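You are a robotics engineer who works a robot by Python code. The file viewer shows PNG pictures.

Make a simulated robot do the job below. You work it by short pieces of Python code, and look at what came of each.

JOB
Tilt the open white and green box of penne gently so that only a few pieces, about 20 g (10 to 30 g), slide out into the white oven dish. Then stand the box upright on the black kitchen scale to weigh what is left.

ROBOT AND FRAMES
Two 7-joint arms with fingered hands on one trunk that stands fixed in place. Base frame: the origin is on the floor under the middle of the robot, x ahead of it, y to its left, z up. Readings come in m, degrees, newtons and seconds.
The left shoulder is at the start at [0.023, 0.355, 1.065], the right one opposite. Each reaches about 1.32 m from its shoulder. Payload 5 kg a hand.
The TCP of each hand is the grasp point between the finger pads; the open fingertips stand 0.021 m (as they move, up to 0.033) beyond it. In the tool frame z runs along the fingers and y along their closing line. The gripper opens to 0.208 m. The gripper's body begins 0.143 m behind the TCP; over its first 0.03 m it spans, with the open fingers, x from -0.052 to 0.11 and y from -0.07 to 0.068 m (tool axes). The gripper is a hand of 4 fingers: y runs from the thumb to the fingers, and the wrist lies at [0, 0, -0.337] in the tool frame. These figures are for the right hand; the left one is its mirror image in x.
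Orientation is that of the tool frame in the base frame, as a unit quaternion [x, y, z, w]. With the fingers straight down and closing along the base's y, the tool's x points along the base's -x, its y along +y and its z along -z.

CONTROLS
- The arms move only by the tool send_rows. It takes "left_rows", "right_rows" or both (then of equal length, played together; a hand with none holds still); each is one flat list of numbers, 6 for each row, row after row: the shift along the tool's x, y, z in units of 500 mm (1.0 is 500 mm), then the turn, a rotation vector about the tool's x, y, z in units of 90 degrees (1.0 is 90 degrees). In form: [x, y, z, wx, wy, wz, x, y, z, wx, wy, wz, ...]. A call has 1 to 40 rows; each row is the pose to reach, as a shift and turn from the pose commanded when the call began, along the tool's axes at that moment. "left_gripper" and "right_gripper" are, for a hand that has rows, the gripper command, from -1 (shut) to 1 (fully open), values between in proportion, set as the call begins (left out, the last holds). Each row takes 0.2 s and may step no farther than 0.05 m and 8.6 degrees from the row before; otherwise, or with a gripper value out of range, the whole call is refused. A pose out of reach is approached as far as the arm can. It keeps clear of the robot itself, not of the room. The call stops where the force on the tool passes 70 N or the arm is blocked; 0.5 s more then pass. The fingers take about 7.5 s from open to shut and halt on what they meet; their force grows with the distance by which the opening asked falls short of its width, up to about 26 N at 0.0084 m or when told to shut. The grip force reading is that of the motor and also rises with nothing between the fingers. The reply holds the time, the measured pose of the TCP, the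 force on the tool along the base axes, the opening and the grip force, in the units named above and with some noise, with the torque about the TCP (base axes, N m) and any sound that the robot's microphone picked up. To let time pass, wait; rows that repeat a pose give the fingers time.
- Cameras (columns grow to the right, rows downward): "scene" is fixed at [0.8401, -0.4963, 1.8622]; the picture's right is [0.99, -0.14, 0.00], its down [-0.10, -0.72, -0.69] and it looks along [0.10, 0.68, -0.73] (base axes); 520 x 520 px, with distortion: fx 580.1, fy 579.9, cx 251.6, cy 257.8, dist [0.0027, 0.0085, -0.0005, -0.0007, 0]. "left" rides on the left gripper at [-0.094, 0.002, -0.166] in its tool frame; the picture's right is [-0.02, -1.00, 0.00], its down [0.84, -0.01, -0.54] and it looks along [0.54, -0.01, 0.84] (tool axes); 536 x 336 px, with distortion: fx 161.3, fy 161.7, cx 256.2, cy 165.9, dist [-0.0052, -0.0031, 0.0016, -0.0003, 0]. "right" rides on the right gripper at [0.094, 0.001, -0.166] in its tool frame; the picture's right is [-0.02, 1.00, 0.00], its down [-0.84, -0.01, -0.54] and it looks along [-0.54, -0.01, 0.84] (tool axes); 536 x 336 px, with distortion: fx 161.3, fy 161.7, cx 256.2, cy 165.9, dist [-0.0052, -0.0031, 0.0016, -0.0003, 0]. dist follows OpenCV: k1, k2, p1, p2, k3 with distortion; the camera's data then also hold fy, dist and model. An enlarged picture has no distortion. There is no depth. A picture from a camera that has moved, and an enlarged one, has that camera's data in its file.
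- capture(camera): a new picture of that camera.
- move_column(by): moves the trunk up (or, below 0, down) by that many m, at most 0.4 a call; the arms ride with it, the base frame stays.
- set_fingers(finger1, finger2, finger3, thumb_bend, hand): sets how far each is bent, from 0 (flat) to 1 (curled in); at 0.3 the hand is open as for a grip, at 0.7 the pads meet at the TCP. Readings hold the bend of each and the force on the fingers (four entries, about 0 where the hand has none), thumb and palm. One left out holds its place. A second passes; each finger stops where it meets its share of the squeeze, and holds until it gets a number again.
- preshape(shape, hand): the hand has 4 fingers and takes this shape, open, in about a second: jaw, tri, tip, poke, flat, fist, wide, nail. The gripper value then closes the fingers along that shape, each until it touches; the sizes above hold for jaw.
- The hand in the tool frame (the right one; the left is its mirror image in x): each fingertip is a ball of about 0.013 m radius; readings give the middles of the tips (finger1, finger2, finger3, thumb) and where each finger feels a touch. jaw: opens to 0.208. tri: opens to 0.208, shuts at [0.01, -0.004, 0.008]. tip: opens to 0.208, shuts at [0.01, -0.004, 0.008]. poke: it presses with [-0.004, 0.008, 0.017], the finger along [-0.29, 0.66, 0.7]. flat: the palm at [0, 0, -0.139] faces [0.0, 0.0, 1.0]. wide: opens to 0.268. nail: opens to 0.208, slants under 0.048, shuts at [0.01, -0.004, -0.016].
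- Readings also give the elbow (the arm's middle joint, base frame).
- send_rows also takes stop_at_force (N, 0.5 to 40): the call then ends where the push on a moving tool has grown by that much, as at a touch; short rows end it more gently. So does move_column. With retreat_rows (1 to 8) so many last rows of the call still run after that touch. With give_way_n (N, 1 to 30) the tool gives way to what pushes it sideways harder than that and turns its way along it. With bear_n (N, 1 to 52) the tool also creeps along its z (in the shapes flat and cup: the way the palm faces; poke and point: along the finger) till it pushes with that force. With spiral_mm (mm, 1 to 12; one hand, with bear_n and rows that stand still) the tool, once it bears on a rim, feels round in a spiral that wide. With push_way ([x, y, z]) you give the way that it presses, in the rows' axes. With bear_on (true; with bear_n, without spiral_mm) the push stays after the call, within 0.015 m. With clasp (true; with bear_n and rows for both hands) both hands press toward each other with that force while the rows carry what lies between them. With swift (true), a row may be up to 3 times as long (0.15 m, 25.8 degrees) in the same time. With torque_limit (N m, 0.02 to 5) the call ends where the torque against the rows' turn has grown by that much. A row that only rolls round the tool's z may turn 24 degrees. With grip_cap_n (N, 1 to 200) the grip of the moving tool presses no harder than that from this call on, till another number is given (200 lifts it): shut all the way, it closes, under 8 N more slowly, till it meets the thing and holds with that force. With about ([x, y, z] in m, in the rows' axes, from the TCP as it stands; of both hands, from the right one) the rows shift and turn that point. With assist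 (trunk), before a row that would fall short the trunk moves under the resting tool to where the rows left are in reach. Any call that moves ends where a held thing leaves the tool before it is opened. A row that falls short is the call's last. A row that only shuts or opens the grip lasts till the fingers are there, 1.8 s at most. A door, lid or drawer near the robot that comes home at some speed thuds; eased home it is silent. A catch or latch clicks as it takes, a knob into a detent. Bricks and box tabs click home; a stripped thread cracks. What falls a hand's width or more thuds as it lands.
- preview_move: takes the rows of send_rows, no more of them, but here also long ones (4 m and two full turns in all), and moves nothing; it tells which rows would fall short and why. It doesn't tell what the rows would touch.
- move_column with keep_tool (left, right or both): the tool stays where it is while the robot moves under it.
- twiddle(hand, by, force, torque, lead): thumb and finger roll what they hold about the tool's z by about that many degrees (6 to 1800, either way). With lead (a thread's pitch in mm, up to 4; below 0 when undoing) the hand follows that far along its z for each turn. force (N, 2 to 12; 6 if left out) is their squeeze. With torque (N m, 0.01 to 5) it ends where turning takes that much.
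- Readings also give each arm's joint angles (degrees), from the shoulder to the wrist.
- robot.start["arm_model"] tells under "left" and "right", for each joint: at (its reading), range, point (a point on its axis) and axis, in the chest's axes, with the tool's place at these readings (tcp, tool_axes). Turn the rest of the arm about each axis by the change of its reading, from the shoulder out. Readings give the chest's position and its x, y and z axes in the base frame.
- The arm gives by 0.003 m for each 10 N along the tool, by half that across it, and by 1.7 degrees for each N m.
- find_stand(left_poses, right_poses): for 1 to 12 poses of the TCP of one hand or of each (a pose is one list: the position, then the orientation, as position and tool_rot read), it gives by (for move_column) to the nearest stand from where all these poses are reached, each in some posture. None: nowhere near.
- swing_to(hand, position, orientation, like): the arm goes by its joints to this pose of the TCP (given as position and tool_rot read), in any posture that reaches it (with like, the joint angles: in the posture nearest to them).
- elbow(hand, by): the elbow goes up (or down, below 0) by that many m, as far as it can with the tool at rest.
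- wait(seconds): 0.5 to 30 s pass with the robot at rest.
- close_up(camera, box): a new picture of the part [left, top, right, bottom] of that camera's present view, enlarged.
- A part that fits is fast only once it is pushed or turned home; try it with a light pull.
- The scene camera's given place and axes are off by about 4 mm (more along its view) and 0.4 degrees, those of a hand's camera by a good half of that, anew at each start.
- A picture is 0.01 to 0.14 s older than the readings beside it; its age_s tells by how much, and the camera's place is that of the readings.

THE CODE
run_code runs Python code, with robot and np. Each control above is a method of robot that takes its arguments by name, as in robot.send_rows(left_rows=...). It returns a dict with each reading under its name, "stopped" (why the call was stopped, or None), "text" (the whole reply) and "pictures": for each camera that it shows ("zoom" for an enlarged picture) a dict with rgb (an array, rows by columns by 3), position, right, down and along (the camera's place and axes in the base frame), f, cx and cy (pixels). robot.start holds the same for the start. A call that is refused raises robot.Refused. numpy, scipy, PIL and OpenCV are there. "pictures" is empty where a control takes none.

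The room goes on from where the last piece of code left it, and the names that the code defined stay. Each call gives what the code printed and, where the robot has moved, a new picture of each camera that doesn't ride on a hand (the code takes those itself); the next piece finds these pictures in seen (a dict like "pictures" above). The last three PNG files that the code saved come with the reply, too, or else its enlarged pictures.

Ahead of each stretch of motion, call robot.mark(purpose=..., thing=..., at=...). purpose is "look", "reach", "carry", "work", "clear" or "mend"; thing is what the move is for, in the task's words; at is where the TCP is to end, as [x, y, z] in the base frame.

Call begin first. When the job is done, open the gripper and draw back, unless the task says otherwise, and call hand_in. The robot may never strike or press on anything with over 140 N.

Request:
begin()

```text
The code runs in /workdir/runs/start0.
time: 0.0
left_position: [0.5811, 0.467, 1.2057]
left_tool_rot: [-0.093, 0.996, -0.001, 0.0]
left_ft_force: [-0.8, -0.4, -0.1]
left_moment: [0.0, 0.0, -0.02]
left_finger_gap: 0.208
left_finger_force: 0.1
left_shape: jaw
left_bend: [0.3, 0.3, 0.3, 0.3]
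left_finger forces: [0.0, 0.1, 0.1, 0.0, 0.0, 0.1]
left_fingertips: [[-0.0292, 0.1176, 0.0085], [0.0287, 0.1174, 0.0079], [0.0283, -0.1173, 0.0073], [-0.0296, -0.1168, 0.0076]]
left_joint angles: [-12.6, 143.2, 31.5, 90.5, -38.4, 95.8, -54.1]
left_elbow: [0.1489, 0.6475, 1.4655]
right_position: [0.6477, -0.1873, 1.2795]
right_tool_rot: [-0.092, 0.996, 0.0, 0.0]
right_ft_force: [0.2, 0.3, -0.4]
right_moment: [0.02, -0.02, 0.02]
right_finger_gap: 0.2077
right_finger_force: 0.1
right_shape: jaw
right_bend: [0.3, 0.3, 0.3, 0.3]
right_finger forces: [0.1, 0.0, 0.1, 0.1, 0.0, 0.0]
right_fingertips: [[0.0301, 0.1161, 0.009], [-0.0295, 0.1164, 0.0095], [-0.0283, -0.1161, 0.0095], [0.0289, -0.1173, 0.0076]]
right_joint angles: [133.9, 21.5, -93.1, 69.0, 124.9, -115.2, -46.2]
right_elbow: [0.3812, -0.5079, 1.3984]
trunk travel left (down, up): [-0.443, 0.178]
chest position: [0.0021, -0.0003, 1.0657]
chest axes: [[0.9999, 0.0, -0.0137], [0.0, 1.0, 0.0], [0.0137, 0.0, 0.9999]]
at 0 s; pictures: scene
```

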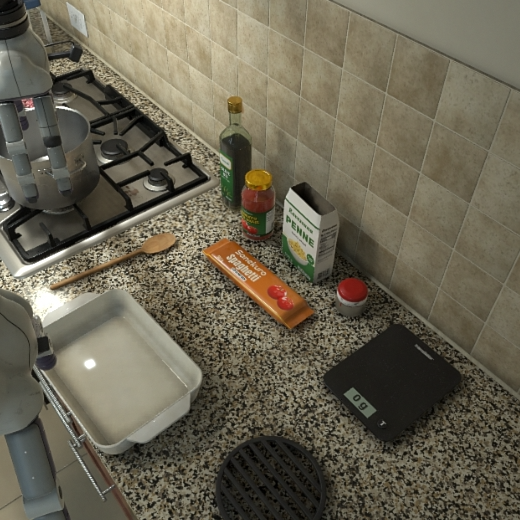

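```python
from PIL import Image
import json
def show(p,name,scale=1):
    im=Image.fromarray(p['rgb'])
    if scale!=1: im=im.resize((int(im.width*scale),int(im.height*scale)),Image.LANCZOS)
    im.save(name+'.png')
print(robot.start.keys())
print({k:v for k,v in robot.start['pictures']['scene'].items() if k!='rgb'})
print(robot.start['arm_model'])
L0=robot.capture(camera='left')['pictures']['left']
R0=robot.capture(camera='right')['pictures']['right']
for p in (L0,R0): print({k:v for k,v in p.items() if k!='rgb'})
Z0=robot.close_up(camera='scene',box=[250,170,380,300])['pictures']['zoom']
print({k:v for k,v in Z0.items() if k!='rgb'},Z0['rgb'].shape)
show(L0,'L0',2);show(R0,'R0',2);show(Z0,'Z0')
```

```text
dict_keys(['stopped', 'text', 'time', 'left_position', 'left_tool_rot', 'left_ft_force', 'left_moment', 'left_finger_gap', 'left_finger_force', 'left_shape', 'left_bend', 'left_finger forces', 'left_fingertips', 'left_joint angles', 'left_elbow', 'right_position', 'right_tool_rot', 'right_ft_force', 'right_moment', 'right_finger_gap', 'right_finger_force', 'right_shape', 'right_bend', 'right_finger forces', 'right_fingertips', 'right_joint angles', 'right_elbow', 'trunk travel left (down, up)', 'chest position', 'chest axes', 'pictures', 'arm_model'])
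{'position': array([ 0.8401, -0.4963,  1.8622]), 'right': array([ 0.9897, -0.1428,  0.    ]), 'down': array([-0.1037, -0.7184, -0.6879]), 'along': array([ 0.0982,  0.6809, -0.7258]), 'f': 580.1, 'cx': 251.6, 'cy': 257.8, 'fy': 579.9, 'dist': array([ 0.0027,  0.0085, -0.0005, -0.0007,  0.    ]), 'model': 'radial', 'age_s': 0.042}
{'left': {'at': [-12.59, 143.18, 31.54, 90.53, -38.39, 95.76, -54.12], 'range': [[-66.0, 170.0], [-23.0, 147.0], [-147.0, 147.0], [2.0, 144.0], [-164.0, 164.0], [-115.0, 115.0], [-172.0, 172.0]], 'point': [[0.02, 0.2686, 0.0], [0.02, 0.3553, 0.0], [0.0467, 0.4469, 0.1194], [0.1424, 0.6451, 0.4026], [0.2845, 0.6034, 0.4487], [0.5719, 0.4677, 0.4848], [0.5726, 0.4677, 0.4299]], 'axis': [[0.0, -1.0, 0.0], [0.976, 0.0, -0.218], [-0.1745, -0.5992, -0.7813], [0.3992, 0.6823, -0.6125], [-0.8985, 0.4242, -0.113], [0.4264, 0.9045, 0.0058], [-0.0139, 0.0001, 0.9999]], 'slides': [False, False, False, False, False, False, False], 'tcp': [0.5765, 0.4677, 0.1477], 'tool_axes': [[-0.9827, -0.1846, -0.0136], [-0.1845, 0.9828, -0.0027], [0.0139, -0.0001, -0.9999]]}, 'right': {'at': [133.86, 21.53, -93.05, 68.96, 124.88, -115.17, -46.21], 'range': [[-66.0, 170.0], [-23.0, 147.0], [-147.0, 147.0], [2.0, 144.0], [-164.0, 164.0], [-115.0, 115.0], [-172.0, 172.0]], 'point': [[0.02, -0.2686, 0.0], [0.02, -0.3553, 0.0], [0.1226, -0.4114, 0.0985], [0.3731, -0.5078, 0.3364], [0.4709, -0.4223, 0.421], [0.6378, -0.1871, 0.5594], [0.6386, -0.1871, 0.5044]], 'axis': [[0.0, -1.0, 0.0], [0.6928, 0.0, -0.7211], [0.6708, -0.367, 0.6445], [-0.6778, 0.0495, 0.7336], [0.5219, 0.7352, 0.4326], [0.8125, -0.5829, 0.0105], [0.0132, 0.0005, -0.9999]], 'slides': [False, False, False, False, False, False, False], 'tcp': [0.6423, -0.1869, 0.2223], 'tool_axes': [[-0.983, -0.1832, -0.0131], [-0.1832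, 0.9831, -0.0019], [0.0132, 0.0005, -0.9999]]}}
{'position': array([0.6732, 0.4869, 1.3723]), 'right': array([ 0.198 , -0.9802, -0.0011]), 'down': array([-0.8259, -0.1674,  0.5384]), 'along': array([-0.5279, -0.1056, -0.8426]), 'f': 161.3, 'cx': 256.2, 'cy': 165.9, 'fy': 161.7, 'dist': array([-0.0052, -0.0031,  0.0016, -0.0003,  0.    ]), 'model': 'radial', 'age_s': 0.056}
{'position': array([ 0.5558, -0.2034,  1.4455]), 'right': array([-0.1681,  0.9857,  0.002 ]), 'down': array([0.8301, 0.1405, 0.5398]), 'along': array([ 0.5317,  0.0924, -0.8418]), 'f': 161.3, 'cx': 256.2, 'cy': 165.9, 'fy': 161.7, 'dist': array([-0.0052, -0.0031,  0.0016, -0.0003,  0.    ]), 'model': 'radial', 'age_s': 0.028}
{'position': array([ 0.8401, -0.4963,  1.8622]), 'right': array([ 0.9897, -0.1428,  0.    ]), 'down': array([-0.1037, -0.7184, -0.6879]), 'along': array([ 0.0982,  0.6809, -0.7258]), 'f': 2319.5, 'cx': 6.2, 'cy': 351.1, 'age_s': 0.042} (520, 520, 3)
at 0 s; pictures: L0.png, R0.png, Z0.png
```

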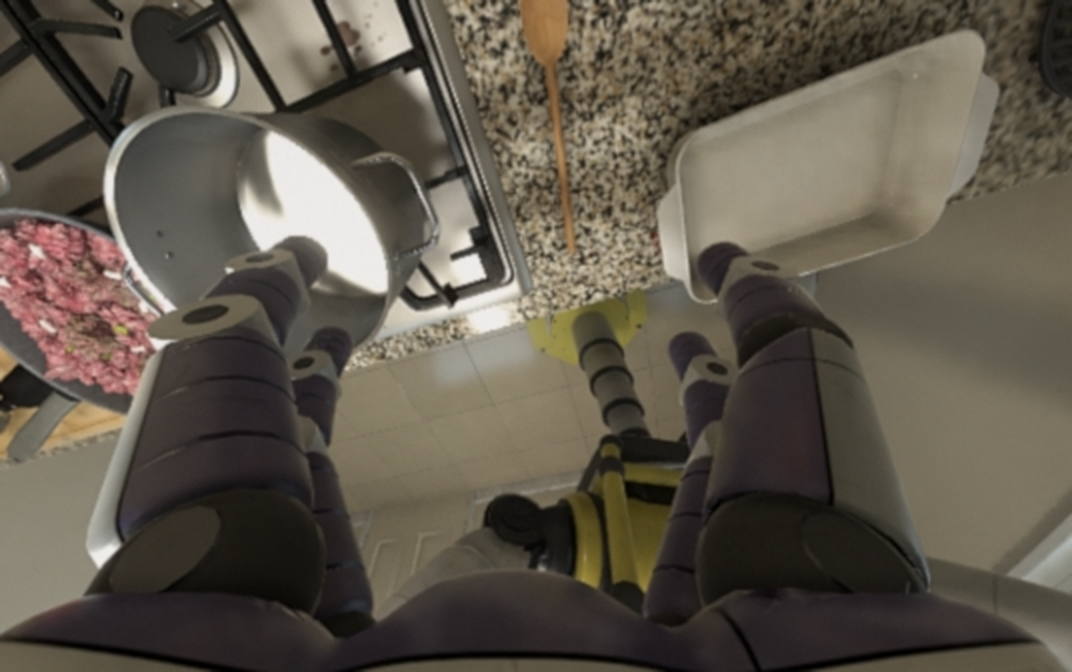

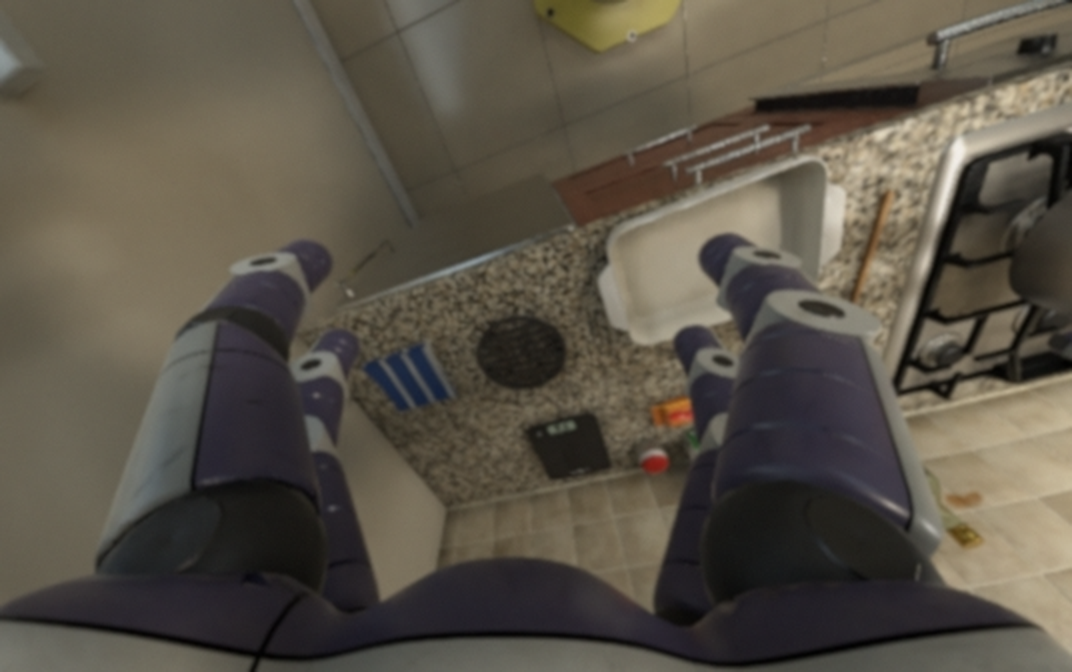

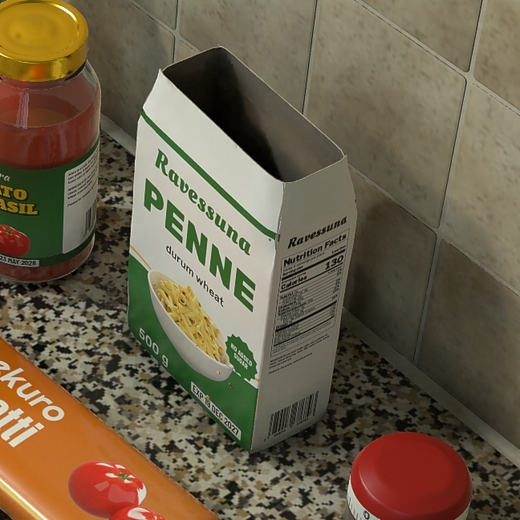

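```python
S0=robot.capture(camera='scene')['pictures']['scene']
show(S0,'S0',2)
Z1=robot.close_up(camera='scene',box=[20,270,220,470])['pictures']['zoom']
Z2=robot.close_up(camera='scene',box=[310,290,480,460])['pictures']['zoom']
show(Z1,'Z1',2);show(Z2,'Z2',2)
```

```text
at 0 s; pictures: S0.png, Z1.png, Z2.png
```

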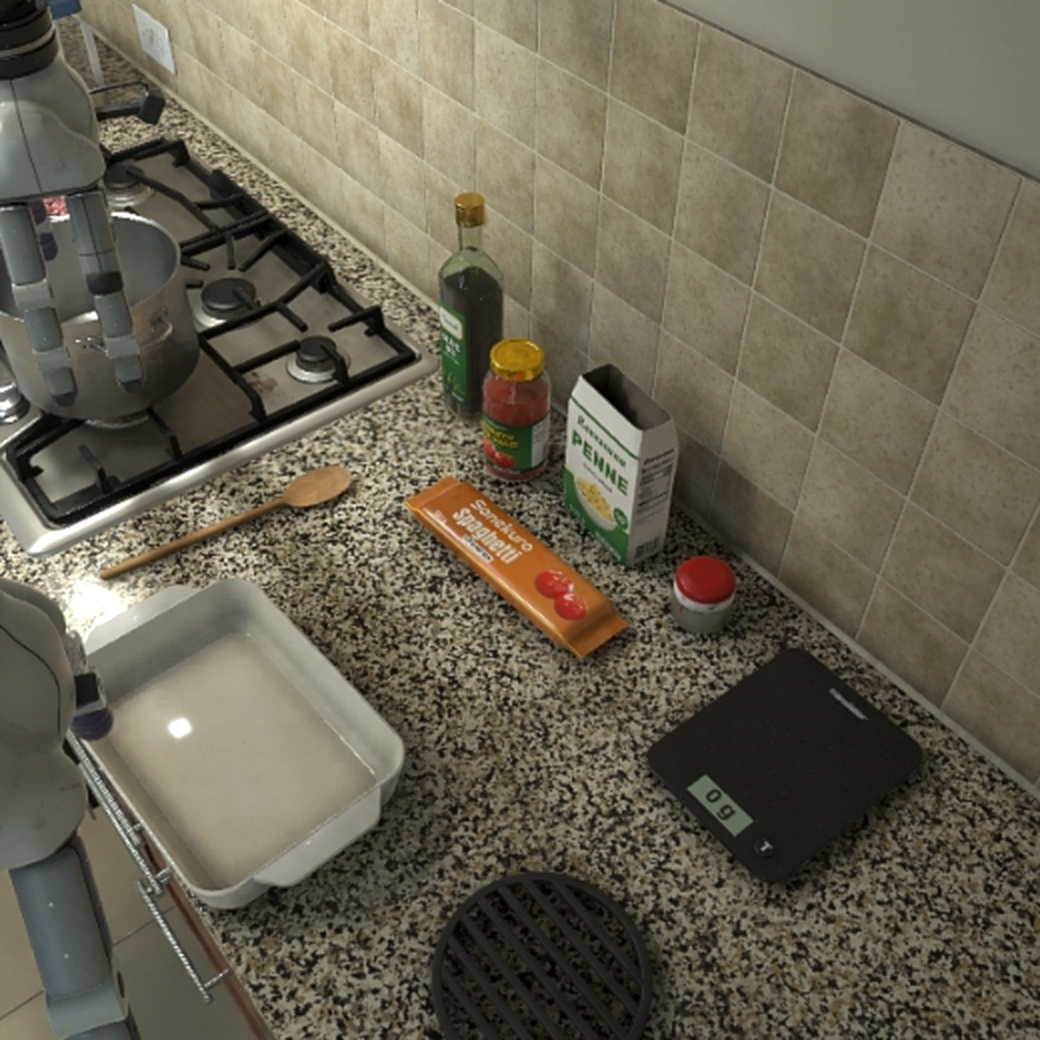

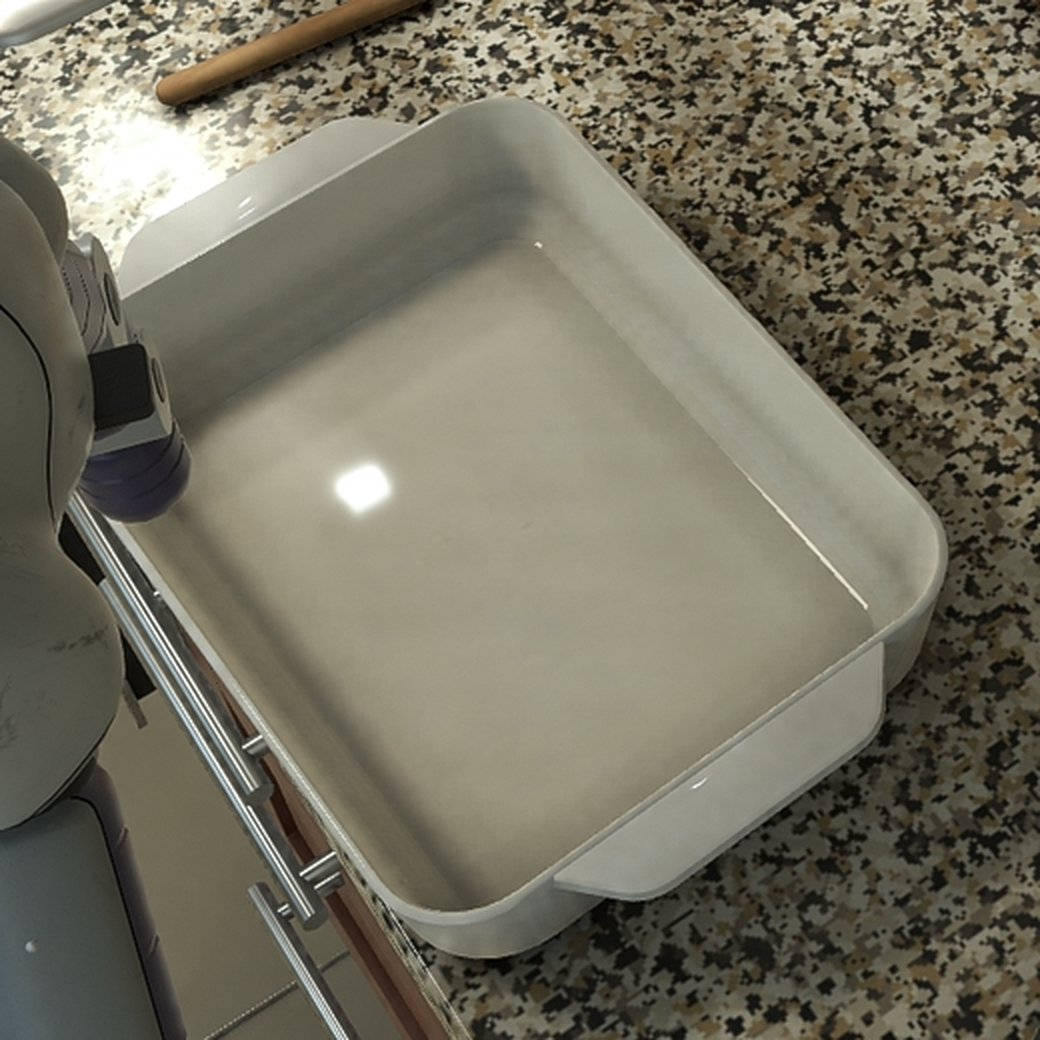

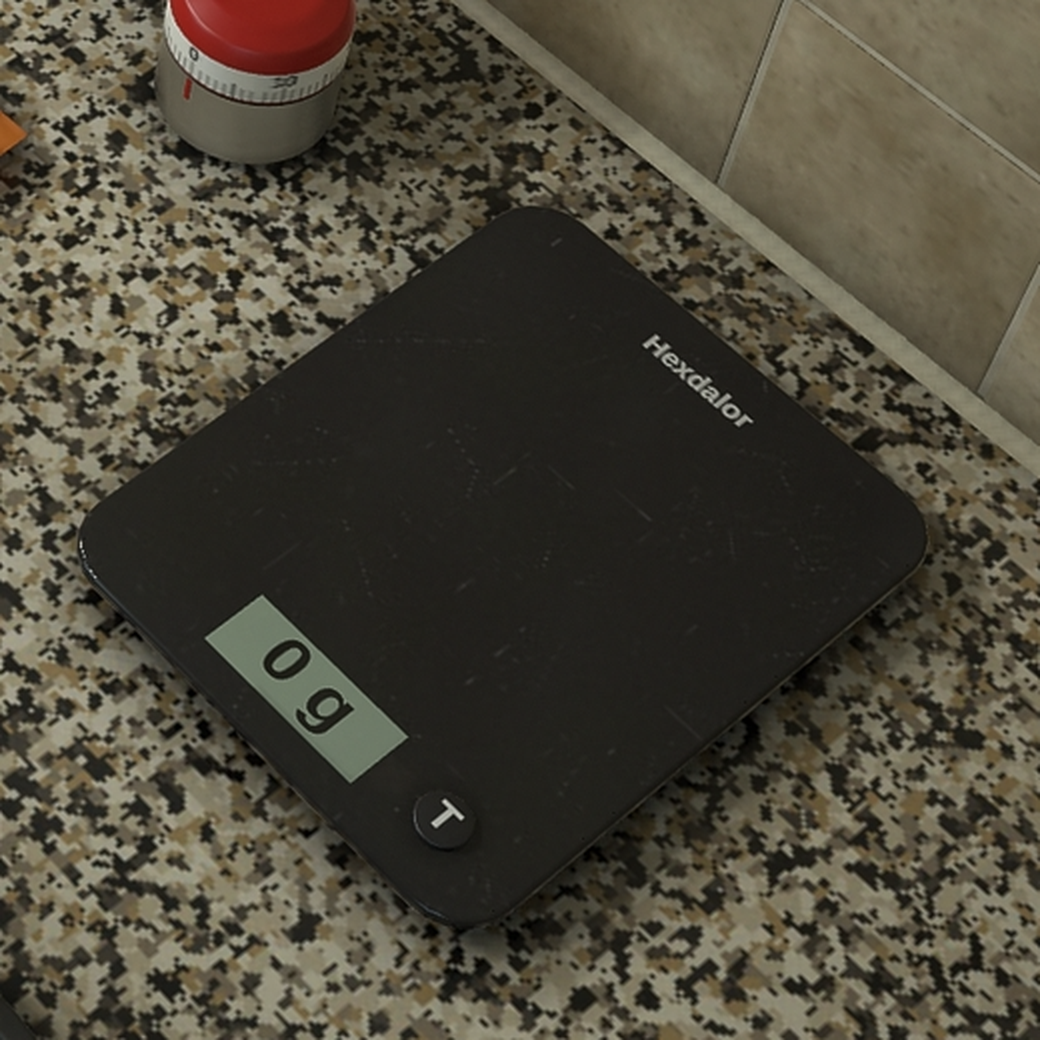

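```python
import cv2
from scipy.spatial.transform import Rotation as Rot, Slerp
np.set_printoptions(precision=4,suppress=True)
def ray(p,u,v):
    fy=p.get('fy',p['f'])
    if 'dist' in p and p['dist'] is not None:
        K=np.array([[p['f'],0,p['cx']],[0,fy,p['cy']],[0,0,1.]])
        x,y=cv2.undistortPoints(np.array([[[u,v]]],float),K,np.array(p['dist'],float))[0,0]
    else: x,y=(u-p['cx'])/p['f'],(v-p['cy'])/fy
    d=x*np.array(p['right'])+y*np.array(p['down'])+np.array(p['along'])
    return np.array(p['position']),d/np.linalg.norm(d)
def onz(p,u,v,z):
    o,d=ray(p,u,v); return o+d*(z-o[2])/d[2]
def tri(*obs):
    A=np.zeros((3,3));b=np.zeros(3);rs=[]
    for p,u,v in obs:
        o,d=ray(p,u,v);M=np.eye(3)-np.outer(d,d);A+=M;b+=M@o;rs.append((M,o))
    x=np.linalg.solve(A,b)
    return x,[round(float(np.linalg.norm(M@(x-o))),4) for M,o in rs]
def proj(p,X):
    X=np.atleast_2d(X)-np.array(p['position'])
    c=np.stack([X@np.array(p['right']),X@np.array(p['down']),X@np.array(p['along'])],1)
    fy=p.get('fy',p['f'])
    K=np.array([[p['f'],0,p['cx']],[0,fy,p['cy']],[0,0,1.]])
    d=np.array(p['dist'],float) if p.get('dist') is not None else np.zeros(5)
    return cv2.projectPoints(c,np.zeros(3),np.zeros(3),K,d)[0][:,0]
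def h(u,s=2): return (u+0.5)/s-0.5
print('spoon end',tri((Z1,h(165),h(92)),(L0,h(572),h(252)),(R0,h(890),h(192))))
print('timer top',tri((S0,h(705),h(576)),(R0,h(656),h(464))))
print('display',tri((Z2,h(306),h(688)),(R0,h(562),h(427))))
print('trivet',tri((S0,h(542),h(975)),(R0,h(521),h(352))))
ZL=robot.close_up(camera='left',box=[230,0,400,170])['pictures']['zoom']
ZR=robot.close_up(camera='right',box=[240,170,370,260])['pictures']['zoom']
ZR2=robot.close_up(camera='right',box=[290,60,490,190])['pictures']['zoom']
print(ZL['rgb'].shape,ZR['rgb'].shape,ZR2['rgb'].shape)
show(ZL,'ZL',2);show(ZR,'ZR',2);show(ZR2,'ZR2',2)
```

```text
spoon end (array([0.5365, 0.3722, 0.9195]), [0.009, 0.0041, 0.0077])
timer top (array([1.1472, 0.2284, 0.9804]), [0.006, 0.006])
display (array([ 1.1065, -0.0003,  0.939 ]), [0.0065, 0.0065])
trivet (array([ 0.9256, -0.1254,  0.9255]), [0.003, 0.003])
(332, 536, 3) (332, 536, 3) (332, 536, 3)
at 0 s; pictures: ZL.png, ZR.png, ZR2.png
```

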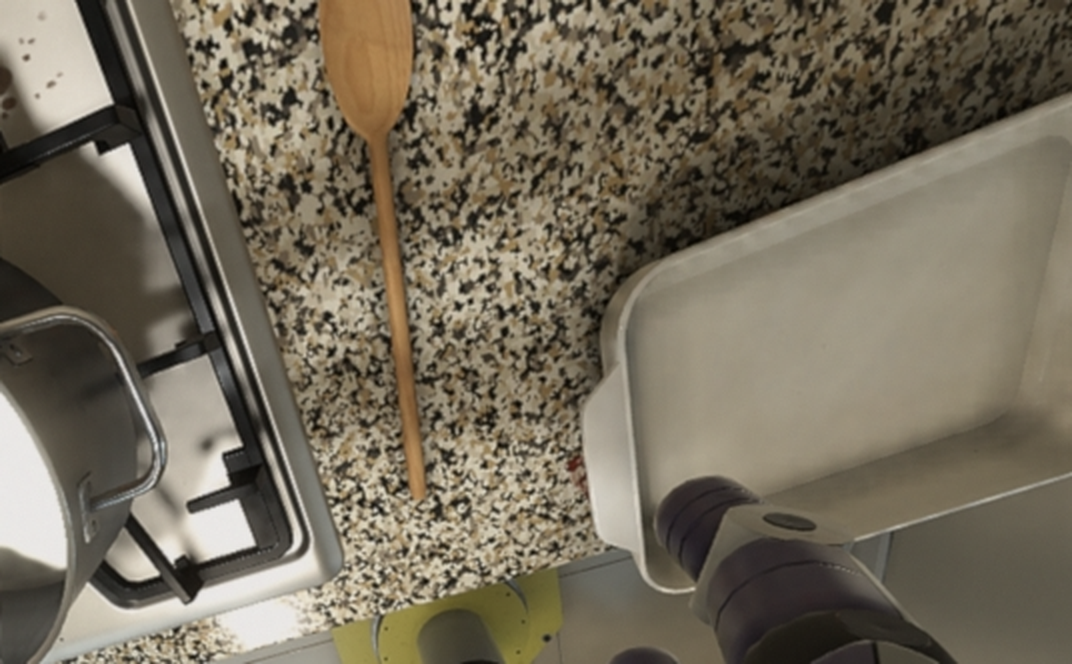

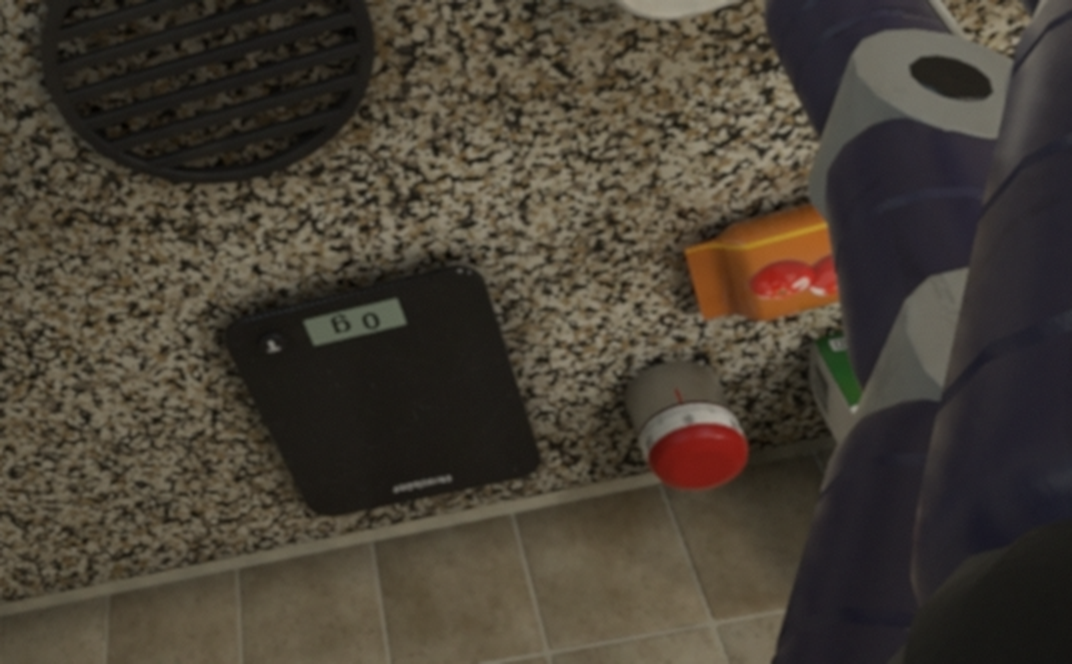

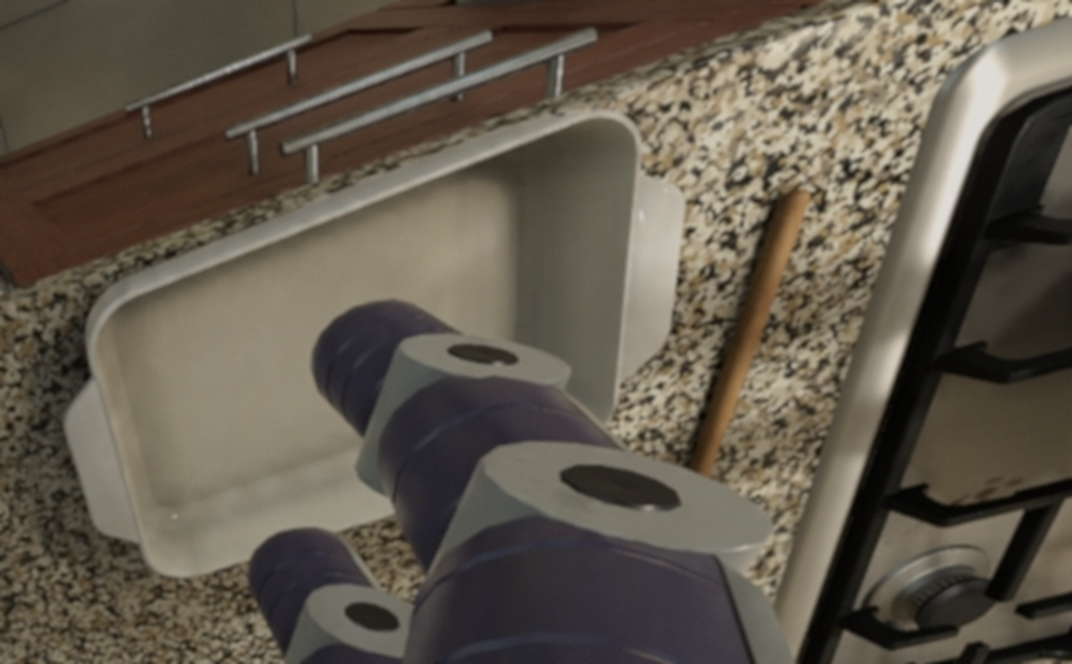

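```python
def ortho(p,z,x0,x1,y0,y1,res=0.001):
    xs=np.arange(x0,x1,res);ys=np.arange(y1,y0,-res)
    X,Y=np.meshgrid(xs,ys)
    P=np.stack([X.ravel(),Y.ravel(),np.full(X.size,z)],1)
    Q=P-np.array(p['position'])
    c=np.stack([Q@np.array(p['right']),Q@np.array(p['down']),Q@np.array(p['along'])],1)
    x=c[:,0]/c[:,2];y=c[:,1]/c[:,2]
    if p.get('dist') is not None:
        k1,k2,p1,p2,k3=p['dist'];r2=x*x+y*y;k=1+k1*r2+k2*r2*r2
        x,y=x*k+2*p1*x*y+p2*(r2+2*x*x),y*k+p1*(r2+2*y*y)+2*p2*x*y
    u=(x*p['f']+p['cx']).reshape(X.shape).astype(np.float32);v=(y*p.get('fy',p['f'])+p['cy']).reshape(X.shape).astype(np.float32)
    return cv2.remap(p['rgb'],u,v,cv2.INTER_LINEAR)
# high-res tiles of scene
tiles=[]
for bx in [[0,170,180,350],[130,200,310,380],[170,340,350,520],[300,260,480,440],[340,340,520,520]]:
    tiles.append(robot.close_up(camera='scene',box=bx)['pictures']['zoom'])
others={'L':[ZL],'R':[ZR,ZR2]}
matches=[]
x0,x1,y0,y1=0.4,1.4,-0.3,0.7
zc=0.915
def g(im): return cv2.GaussianBlur(cv2.cvtColor(im,cv2.COLOR_RGB2GRAY).astype(np.float32),(0,0),1.2)
def matchpair(pa,pb,zc,x0,x1,y0,y1,w=25,s=25,step=30):
    A=ortho(pa,zc,x0,x1,y0,y1);B=ortho(pb,zc,x0,x1,y0,y1)
    ma=A.sum(2)>0;mb=B.sum(2)>0;A=g(A);B=g(B);out=[]
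    for i in range(w+s,A.shape[0]-w-s,step):
        for j in range(w+s,A.shape[1]-w-s,step):
            if not ma[i-w:i+w+1,j-w:j+w+1].all() or mb[i-w:i+w+1,j-w:j+w+1].mean()<0.9: continue
            r=cv2.matchTemplate(B[i-w-s:i+w+s+1,j-w-s:j+w+s+1],A[i-w:i+w+1,j-w:j+w+1],cv2.TM_CCOEFF_NORMED)
            _,m,_,l=cv2.minMaxLoc(r)
            r2=r.copy();r2[max(0,l[1]-5):l[1]+6,max(0,l[0]-5):l[0]+6]=0
            if m>0.6 and r2.max()<m-0.25:
                Pa=np.array([x0+j*.001,y1-i*.001,zc]);Pb=Pa+np.array([(l[0]-s)*.001,-(l[1]-s)*.001,0])
                out.append((pa,proj(pa,Pa)[0],pb,proj(pb,Pb)[0],Pa,Pb-Pa,m))
    return out
for t in tiles:
    for k,ps in others.items():
        for p in ps:
            mm=matchpair(t,p,zc,x0,x1,y0,y1)
            matches+=[('S',k)+m for m in mm]
            if mm: print(k,len(mm),np.mean([m[4] for m in mm],0),np.mean([m[5] for m in mm],0),np.std([m[5] for m in mm],0))
mm=matchpair(ZL,ZR2,zc,x0,x1,y0,y1);matches+=[('L','R')+m for m in mm];print(len(mm))
Image.fromarray(ortho(S0,zc,x0,x1,y0,y1)).save('ortho.png')
```

```text
L 31 [0.6571 0.4158 0.915 ] [0.0103 0.0152 0.    ] [0.0009 0.0012 0.    ]
R 16 [0.6019 0.4287 0.915 ] [0.0069 0.0239 0.    ] [0.0013 0.0011 0.    ]
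L 9 [0.7633 0.3533 0.915 ] [0.0113 0.014  0.    ] [0.0005 0.0014 0.    ]
R 14 [0.9536 0.1529 0.915 ] [0.0125 0.0172 0.    ] [0.0007 0.0009 0.    ]
R 3 [0.91  0.14  0.915] [0.012  0.0167 0.    ] [0.     0.0005 0.    ]
R 32 [0.9778 0.05   0.915 ] [0.012  0.0146 0.    ] [0.001  0.0013 0.    ]
R 13 [0.8977 0.0546 0.915 ] [0.0107 0.0143 0.    ] [0.0007 0.0013 0.    ]
R 20 [1.128  0.1685 0.915 ] [0.0169 0.0185 0.    ] [0.0023 0.0021 0.    ]
R 32 [ 1.2122 -0.1122  0.915 ] [0.0146 0.0117 0.    ] [0.002  0.0008 0.    ]
31
at 0 s; pictures: ortho.png
```

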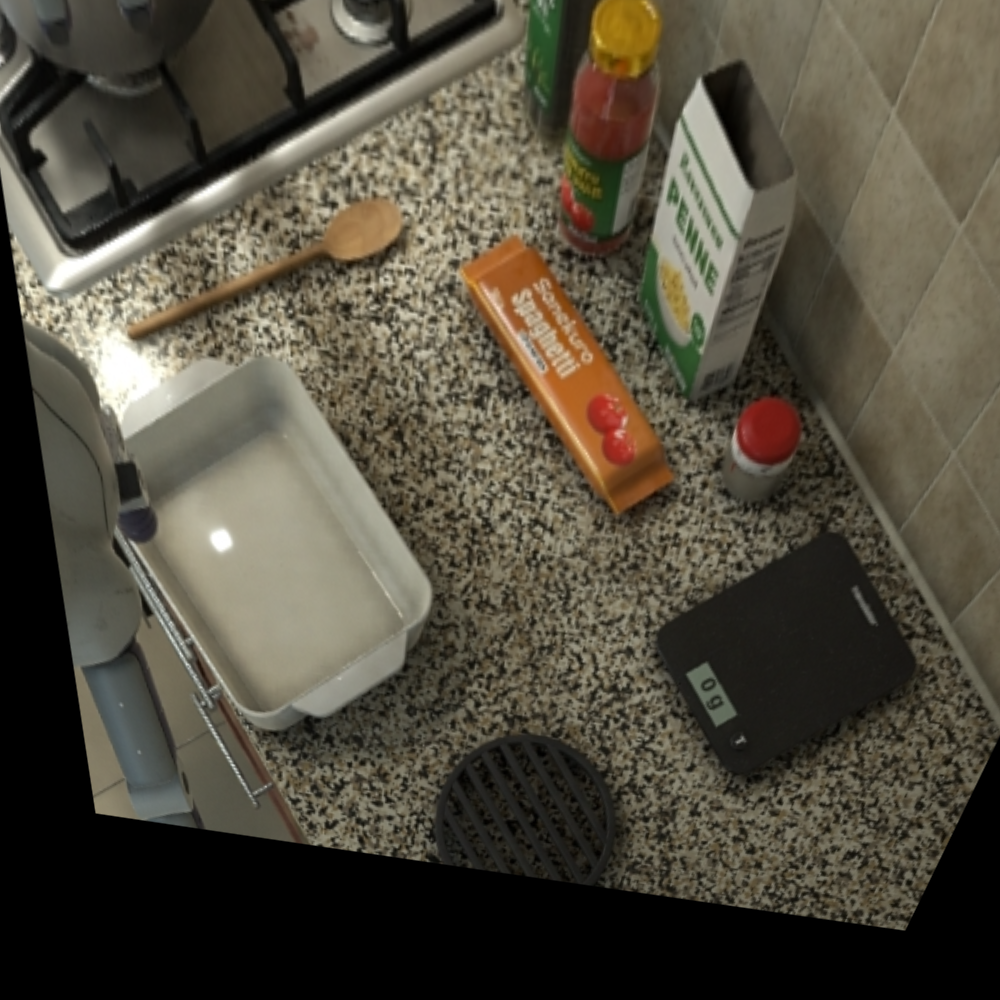

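```python
from scipy.optimize import least_squares
def corr(p,c):
    q=dict(p);M=np.stack([p['right'],p['down'],p['along']],1)
    M2=M@Rot.from_rotvec(c[3:6]).as_matrix()
    q['position']=np.array(p['position'])+M@c[:3];q['right'],q['down'],q['along']=M2.T
    return q
sig={'S':np.array([.004,.004,.007,.007,.007,.007]),'L':np.array([.0023,.0023,.004,.004,.004,.004]),'R':np.array([.0023,.0023,.004,.004,.004,.004])}
def unpack(x): return {'S':x[0:6],'L':x[6:12],'R':x[12:18]},x[18]
def camray(p,uv):
    o,d=ray(p,*uv);M=np.stack([p['right'],p['down'],p['along']],1);return o,M,np.linalg.solve(M,d)
def prep(ms): return [(m[0],m[1],camray(m[2],m[3]),camray(m[4],m[5])) for m in ms]
PM=prep(matches)
def res(x):
    C,z=unpack(x);RR={k:Rot.from_rotvec(C[k][3:]).as_matrix() for k in C};r=[]
    for ka,kb,a,b in PM:
        P=[]
        for k,(o,M,d) in ((ka,a),(kb,b)):
            o2=o+M@C[k][:3];d2=M@RR[k]@d;P.append(o2+d2*(z-o2[2])/d2[2])
        r+=list((P[0]-P[1])[:2]/0.0015)
    for k in C: r+=list(C[k]/sig[k])
    return np.array(r)
sol=least_squares(res,np.r_[np.zeros(18),0.915],loss='soft_l1',f_scale=2)
CC,ZC=unpack(sol.x);print(CC,ZC,np.std(sol.fun[:-18])*1.5,np.sqrt(np.diag(np.linalg.inv(sol.jac.T@sol.jac))))
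ZB=robot.close_up(camera='scene',box=[258,178,366,286])['pictures']['zoom']
show(ZB,'ZB',2)
```

```text
{'S': array([ 0.0013, -0.0006, -0.0036,  0.0075,  0.0053, -0.0001]), 'L': array([ 0.0004,  0.0007,  0.0027, -0.0027,  0.0003, -0.    ]), 'R': array([ 0.0007,  0.0005,  0.0012,  0.0046, -0.0071, -0.0023])} 0.9141292200586738 0.395174875572901 [0.0027 0.003  0.0043 0.0023 0.0025 0.0024 0.0022 0.0021 0.0025 0.0033
 0.0034 0.0031 0.002  0.002  0.0024 0.0017 0.0019 0.0022 0.0033]
at 0 s; pictures: ZB.png
```

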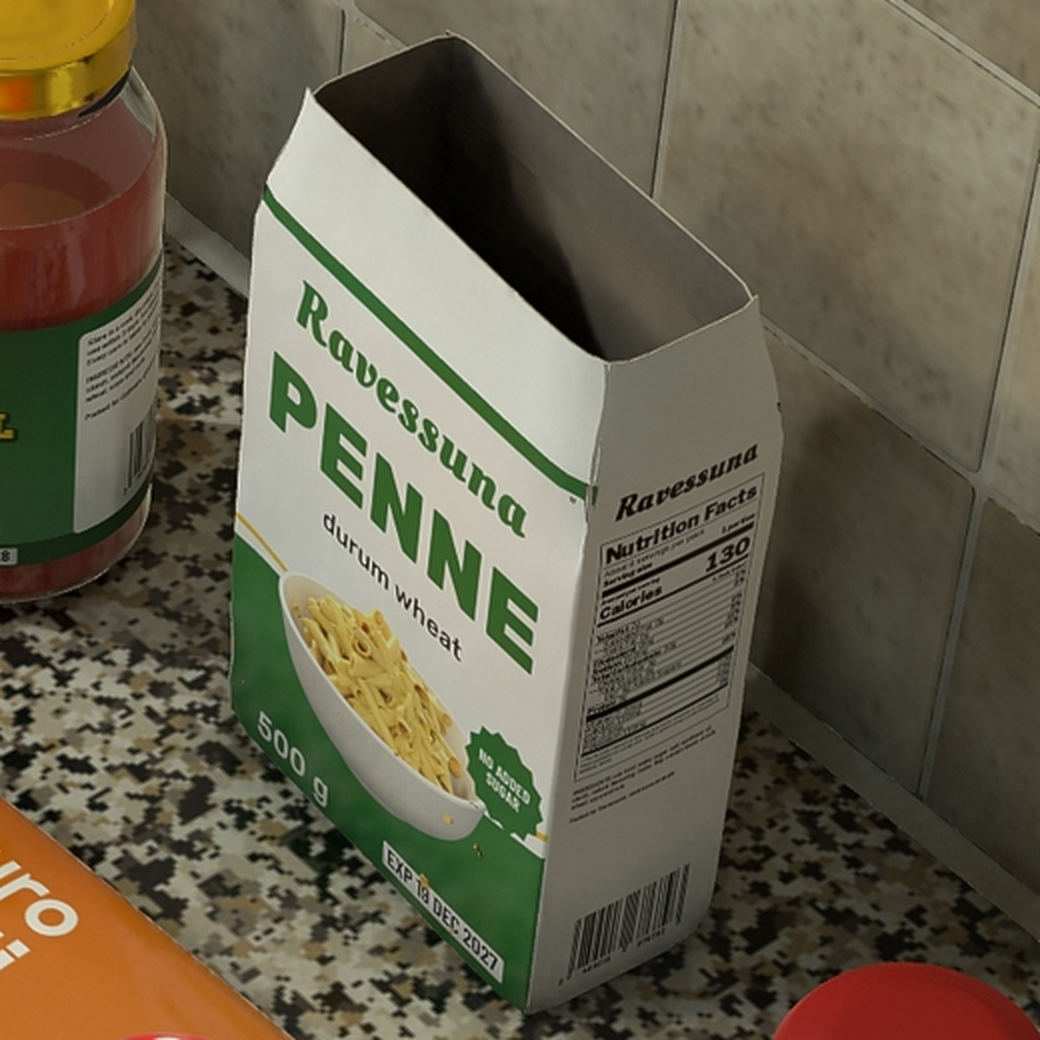

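```python
cS=lambda p:corr(p,CC['S']);cL=lambda p:corr(p,CC['L']);cR=lambda p:corr(p,CC['R'])
zb=cS(ZB)
# box frame: n = toward wall, w = along wall to the left
def boxpts(x):
    cx,cy,th,W,D,H1,H2,W2,D2=x
    n=np.array([np.cos(th),np.sin(th),0]);w=np.array([-np.sin(th),np.cos(th),0]);c=np.array([cx,cy,ZC]);z=np.array([0,0,1.])
    f=lambda a,b,hh:c+a*n+b*w+hh*z
    return np.array([f(-D/2,W/2,0),f(-D/2,-W/2,0),f(D/2,-W/2,0),f(-D/2,W/2,H1),f(-D/2,-W/2,H1),f(D/2,-W/2,H1),f(-D2/2,W2/2,H2),f(-D2/2,-W2/2,H2),f(D2/2,-W2/2,H2),f(D2/2,W2/2,H2)])
obs=h(np.array([[229,712],[527,1022],[702,935],[254,222],[586,518],[784,432],[307,90],[608,364],[758,296],[450,30]],float))
s=least_squares(lambda x:(proj(zb,boxpts(x))-obs).ravel(),[1.1,.37,.45,.12,.06,.16,.19,.11,.05])
print(s.x,np.degrees(s.x[2]),s.fun);BX=s.x;print(boxpts(BX))
s0=cS(S0)
print('wall foot',onz(s0,h(870),h(655),ZC+.008),onz(s0,h(1035),h(785),ZC+.008),onz(s0,h(300),h(190),ZC+.008))
print('timer',tri((s0,h(705),h(576)),(cR(ZR),h(699),h(457))))
print('jar base',onz(s0,h(515),h(455),ZC))
z2=cS(Z2)
print('display',tri((z2,h(306),h(688)),(cR(ZR),h(356),h(321))),'T',tri((z2,h(446),h(818)),(cR(ZR),h(273),h(346))),'logo',tri((z2,h(697),h(383)),(cR(ZR),h(423),h(485))))
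z1=cS(Z1)
print('dish handle pts',tri((z1,h(555),h(880)),(cR(ZR2),h(95),h(376))),tri((z1,h(884),h(643)),(cR(ZR2),h(139),h(543))),tri((z1,h(418),h(125)),(cL(ZL),h(620),h(364))))
print('box corner',tri((zb,h(527),h(1018)),(cR(ZR),h(814),h(341))))
```

```text
[1.0975 0.3716 0.437  0.1165 0.0514 0.1559 0.1923 0.1042 0.0385] 25.038741214541623 [-0.5568  1.8834 -0.1909  0.3971  0.9762 -2.1943  1.6552 -2.893   0.4368
  3.0224 -1.908  -0.2803 -0.3283  0.4617  0.4606  0.235  -0.6878 -0.1817
  0.2036 -0.5643]
[[1.0496 0.4135 0.9141]
 [1.0989 0.3079 0.9141]
 [1.1454 0.3297 0.9141]
 [1.0496 0.4135 1.07  ]
 [1.0989 0.3079 1.07  ]
 [1.1454 0.3297 1.07  ]
 [1.058  0.4106 1.1064]
 [1.1021 0.3163 1.1064]
 [1.137  0.3326 1.1064]
 [1.0929 0.4269 1.1064]]
wall foot [1.3163 0.1523 0.9221] [ 1.413  -0.0127  0.9221] [0.7689 1.134  0.9221]
timer (array([1.1619, 0.2387, 0.9689]), [0.0015, 0.0015])
jar base [1.007  0.5049 0.9141]
display (array([1.1171, 0.0048, 0.9304]), [0.0005, 0.0005]) T (array([ 1.1442, -0.0432,  0.9343]), [0.0007, 0.0007]) logo (array([1.268 , 0.0905, 0.9335]), [0.001, 0.001])
dish handle pts (array([ 0.7064, -0.0259,  0.9669]), [0.0002, 0.0002]) (array([0.8163, 0.0414, 0.9729]), [0.0005, 0.0005]) (array([0.6547, 0.2932, 0.9734]), [0.0002, 0.0002])
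box corner (array([1.0985, 0.3086, 0.9169]), [0.0011, 0.0011])
at 0 s; pictures: none, as the robot has not moved
```

```python
import time
t=time.time()
r=robot.capture(camera='right');print(r.keys());print(r['text']);print(time.time()-t)
def toolR(yaw,pitch,hand='right'):
    y,p=np.radians([yaw,pitch])
    z=np.array([np.cos(y)*np.cos(p),np.sin(y)*np.cos(p),-np.sin(p)])
    up=np.array([np.cos(y)*np.sin(p),np.sin(y)*np.sin(p),np.cos(p)])
    x=up if hand=='right' else -up
    return Rot.from_matrix(np.stack([x,np.cross(z,x),z],1))
for hand in ('right','left'):
  for pit in (0,15,30):
    Rg=toolR(25,pit,hand)
    poses=[[1.098,.372,1.0,*Rg.as_quat()],[1.2,.05,1.02,*Rg.as_quat()]]
    ax=np.array([np.cos(np.radians(15)),np.sin(np.radians(15)),0])
    for a in (0,60,90,125):
        poses.append([0.67,.22,1.12,*(Rot.from_rotvec(ax*np.radians(a))*toolR(15,pit,hand)).as_quat()])
    try:
        r=robot.find_stand(**{hand+'_poses':[list(map(float,p)) for p in poses]});print(hand,pit,r['text'])
    except Exception as e: print(e)
```

```text
dict_keys(['stopped', 'text', 'taken', 'pictures'])
taken
0.39451122283935547
right 0 by: None
right 15 by: None
right 30 by: None
left 0 by: None
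left 15 by: None
left 30 by: None
at 0 s; pictures: scene
```

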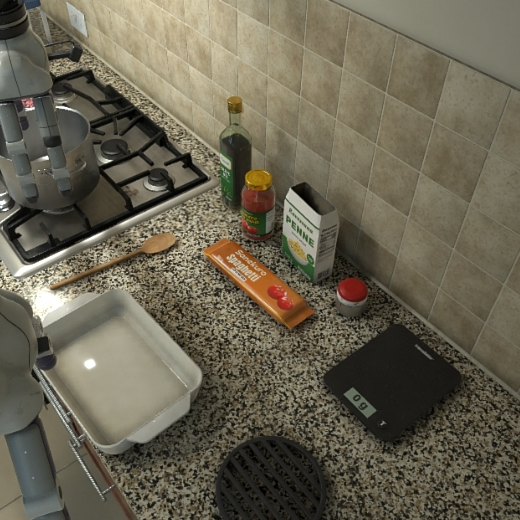

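```python
AM=robot.start['arm_model']
ST=dict(robot.start)
def chest(st=None):
    st=st or ST
    return np.array(st['chest position']),np.array(st['chest axes']).T
def rv(a,t):
    K=np.array([[0,-a[2],a[1]],[a[2],0,-a[0]],[-a[1],a[0],0]]);return np.eye(3)+np.sin(t)*K+(1-np.cos(t))*K@K
def fk(hand,q,ch=None):
    m=AM[hand];cp,cR_=ch or chest()
    R=cR_.copy();t=cp.copy();pts=[];axs=[]
    for i in range(7):
        a=np.array(m['axis'][i]);a=a/np.linalg.norm(a);p=np.array(m['point'][i])
        pts.append(R@p+t);axs.append(R@a)
        Ri=rv(a,np.radians(q[i]-m['at'][i]))
        t=t+R@(p-Ri@p);R=R@Ri
    return R@np.array(m['tcp'])+t,R@np.array(m['tool_axes']).T,np.array(pts),np.array(axs)
for hd in('left','right'):
    p,R,pts,_=fk(hd,ST[hd+'_joint angles']);print(p,Rot.from_matrix(R).as_quat(),pts)
def ik(hand,P,Rt,q0,ch=None,it=60):
    rg=np.array(AM[hand]['range']);q=np.array(q0,float);Rt=Rt.as_matrix()
    for k in range(it):
        p,R,pts,axs=fk(hand,q,ch)
        e=np.r_[P-p,0.3*Rot.from_matrix(Rt@R.T).as_rotvec()]
        if np.linalg.norm(e)<1e-4:break
        J=np.vstack([np.cross(axs,p-pts).T,0.3*axs.T])
        for _ in range(2):
            dq=np.degrees(J.T@np.linalg.solve(J@J.T+1e-4*np.eye(6),e))
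            bl=((q<=rg[:,0]+1e-6)&(dq<0))|((q>=rg[:,1]-1e-6)&(dq>0))
            if not bl.any():break
            J[:,bl]=0
        dq*=min(1,15/max(1e-9,np.abs(dq).max()))
        q=np.clip(q+dq,rg[:,0],rg[:,1])
    return q,np.linalg.norm(e)
def fs(hand,poses):
    return robot.find_stand(**{hand+'_poses':[[float(v) for v in (*p,*R.as_quat())] for p,R in poses]})['text']
for hand in ('right','left'):
  for pit in (0,15,30):
    print(hand,pit,'grasp',fs(hand,[([1.098,.372,1.02],toolR(25,pit,hand))]),'scale',[fs(hand,[([1.2,.05,1.04],toolR(y,pit,hand))]) for y in (25,0,-15)])
    ax=np.array([np.cos(np.radians(25)),np.sin(np.radians(25)),0])
    print('   pour',[(a,fs(hand,[([0.67,.2,1.12],Rot.from_rotvec(ax*np.radians(a))*toolR(25,pit,hand))])) for a in (-120,0,60,120)])
```

```text
[0.5806 0.4678 1.2054] [-0.0933  0.9956  0.0003 -0.0003] [[0.0221 0.2683 1.0654]
 [0.0221 0.355  1.0654]
 [0.0505 0.4466 1.1845]
 [0.1501 0.6447 1.4664]
 [0.2929 0.6031 1.5105]
 [0.5808 0.4676 1.5425]
 [0.5807 0.4676 1.4876]]
[ 0.647  -0.1871  1.2791] [-0.0921  0.9957 -0.0005 -0.0004] [[ 0.0221 -0.2689  1.0654]
 [ 0.0221 -0.3556  1.0654]
 [ 0.126  -0.4116  1.1626]
 [ 0.3796 -0.5078  1.3972]
 [ 0.4785 -0.4222  1.4804]
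 [ 0.6472 -0.1867  1.6162]
 [ 0.6472 -0.1868  1.5612]]
right 0 grasp by: None scale ['by: 0.0', 'by: 0.0', 'by: None']
   pour [(-120, 'by: 0.0'), (0, 'by: 0.0'), (60, 'by: 0.0'), (120, 'by: 0.0')]
right 15 grasp by: None scale ['by: 0.0', 'by: None', 'by: None']
   pour [(-120, 'by: 0.0'), (0, 'by: 0.0'), (60, 'by: 0.0'), (120, 'by: 0.0')]
right 30 grasp by: None scale ['by: None', 'by: None', 'by: None']
   pour [(-120, 'by: 0.0'), (0, 'by: 0.0'), (60, 'by: 0.0'), (120, 'by: 0.0')]
left 0 grasp by: 0.0 scale ['by: None', 'by: 0.0', 'by: 0.0']
   pour [(-120, 'by: 0.0'), (0, 'by: 0.0'), (60, 'by: 0.0'), (120, 'by: 0.0')]
left 15 grasp by: 0.0 scale ['by: None', 'by: 0.0', 'by: 0.0']
   pour [(-120, 'by: 0.0'), (0, 'by: -0.1'), (60, 'by: 0.0'), (120, 'by: 0.0')]
left 30 grasp by: 0.0 scale ['by: None', 'by: None', 'by: 0.1']
   pour [(-120, 'by: 0.1'), (0, 'by: 0.0'), (60, 'by: -0.1'), (120, 'by: 0.0')]
at 0 s; pictures: scene
```

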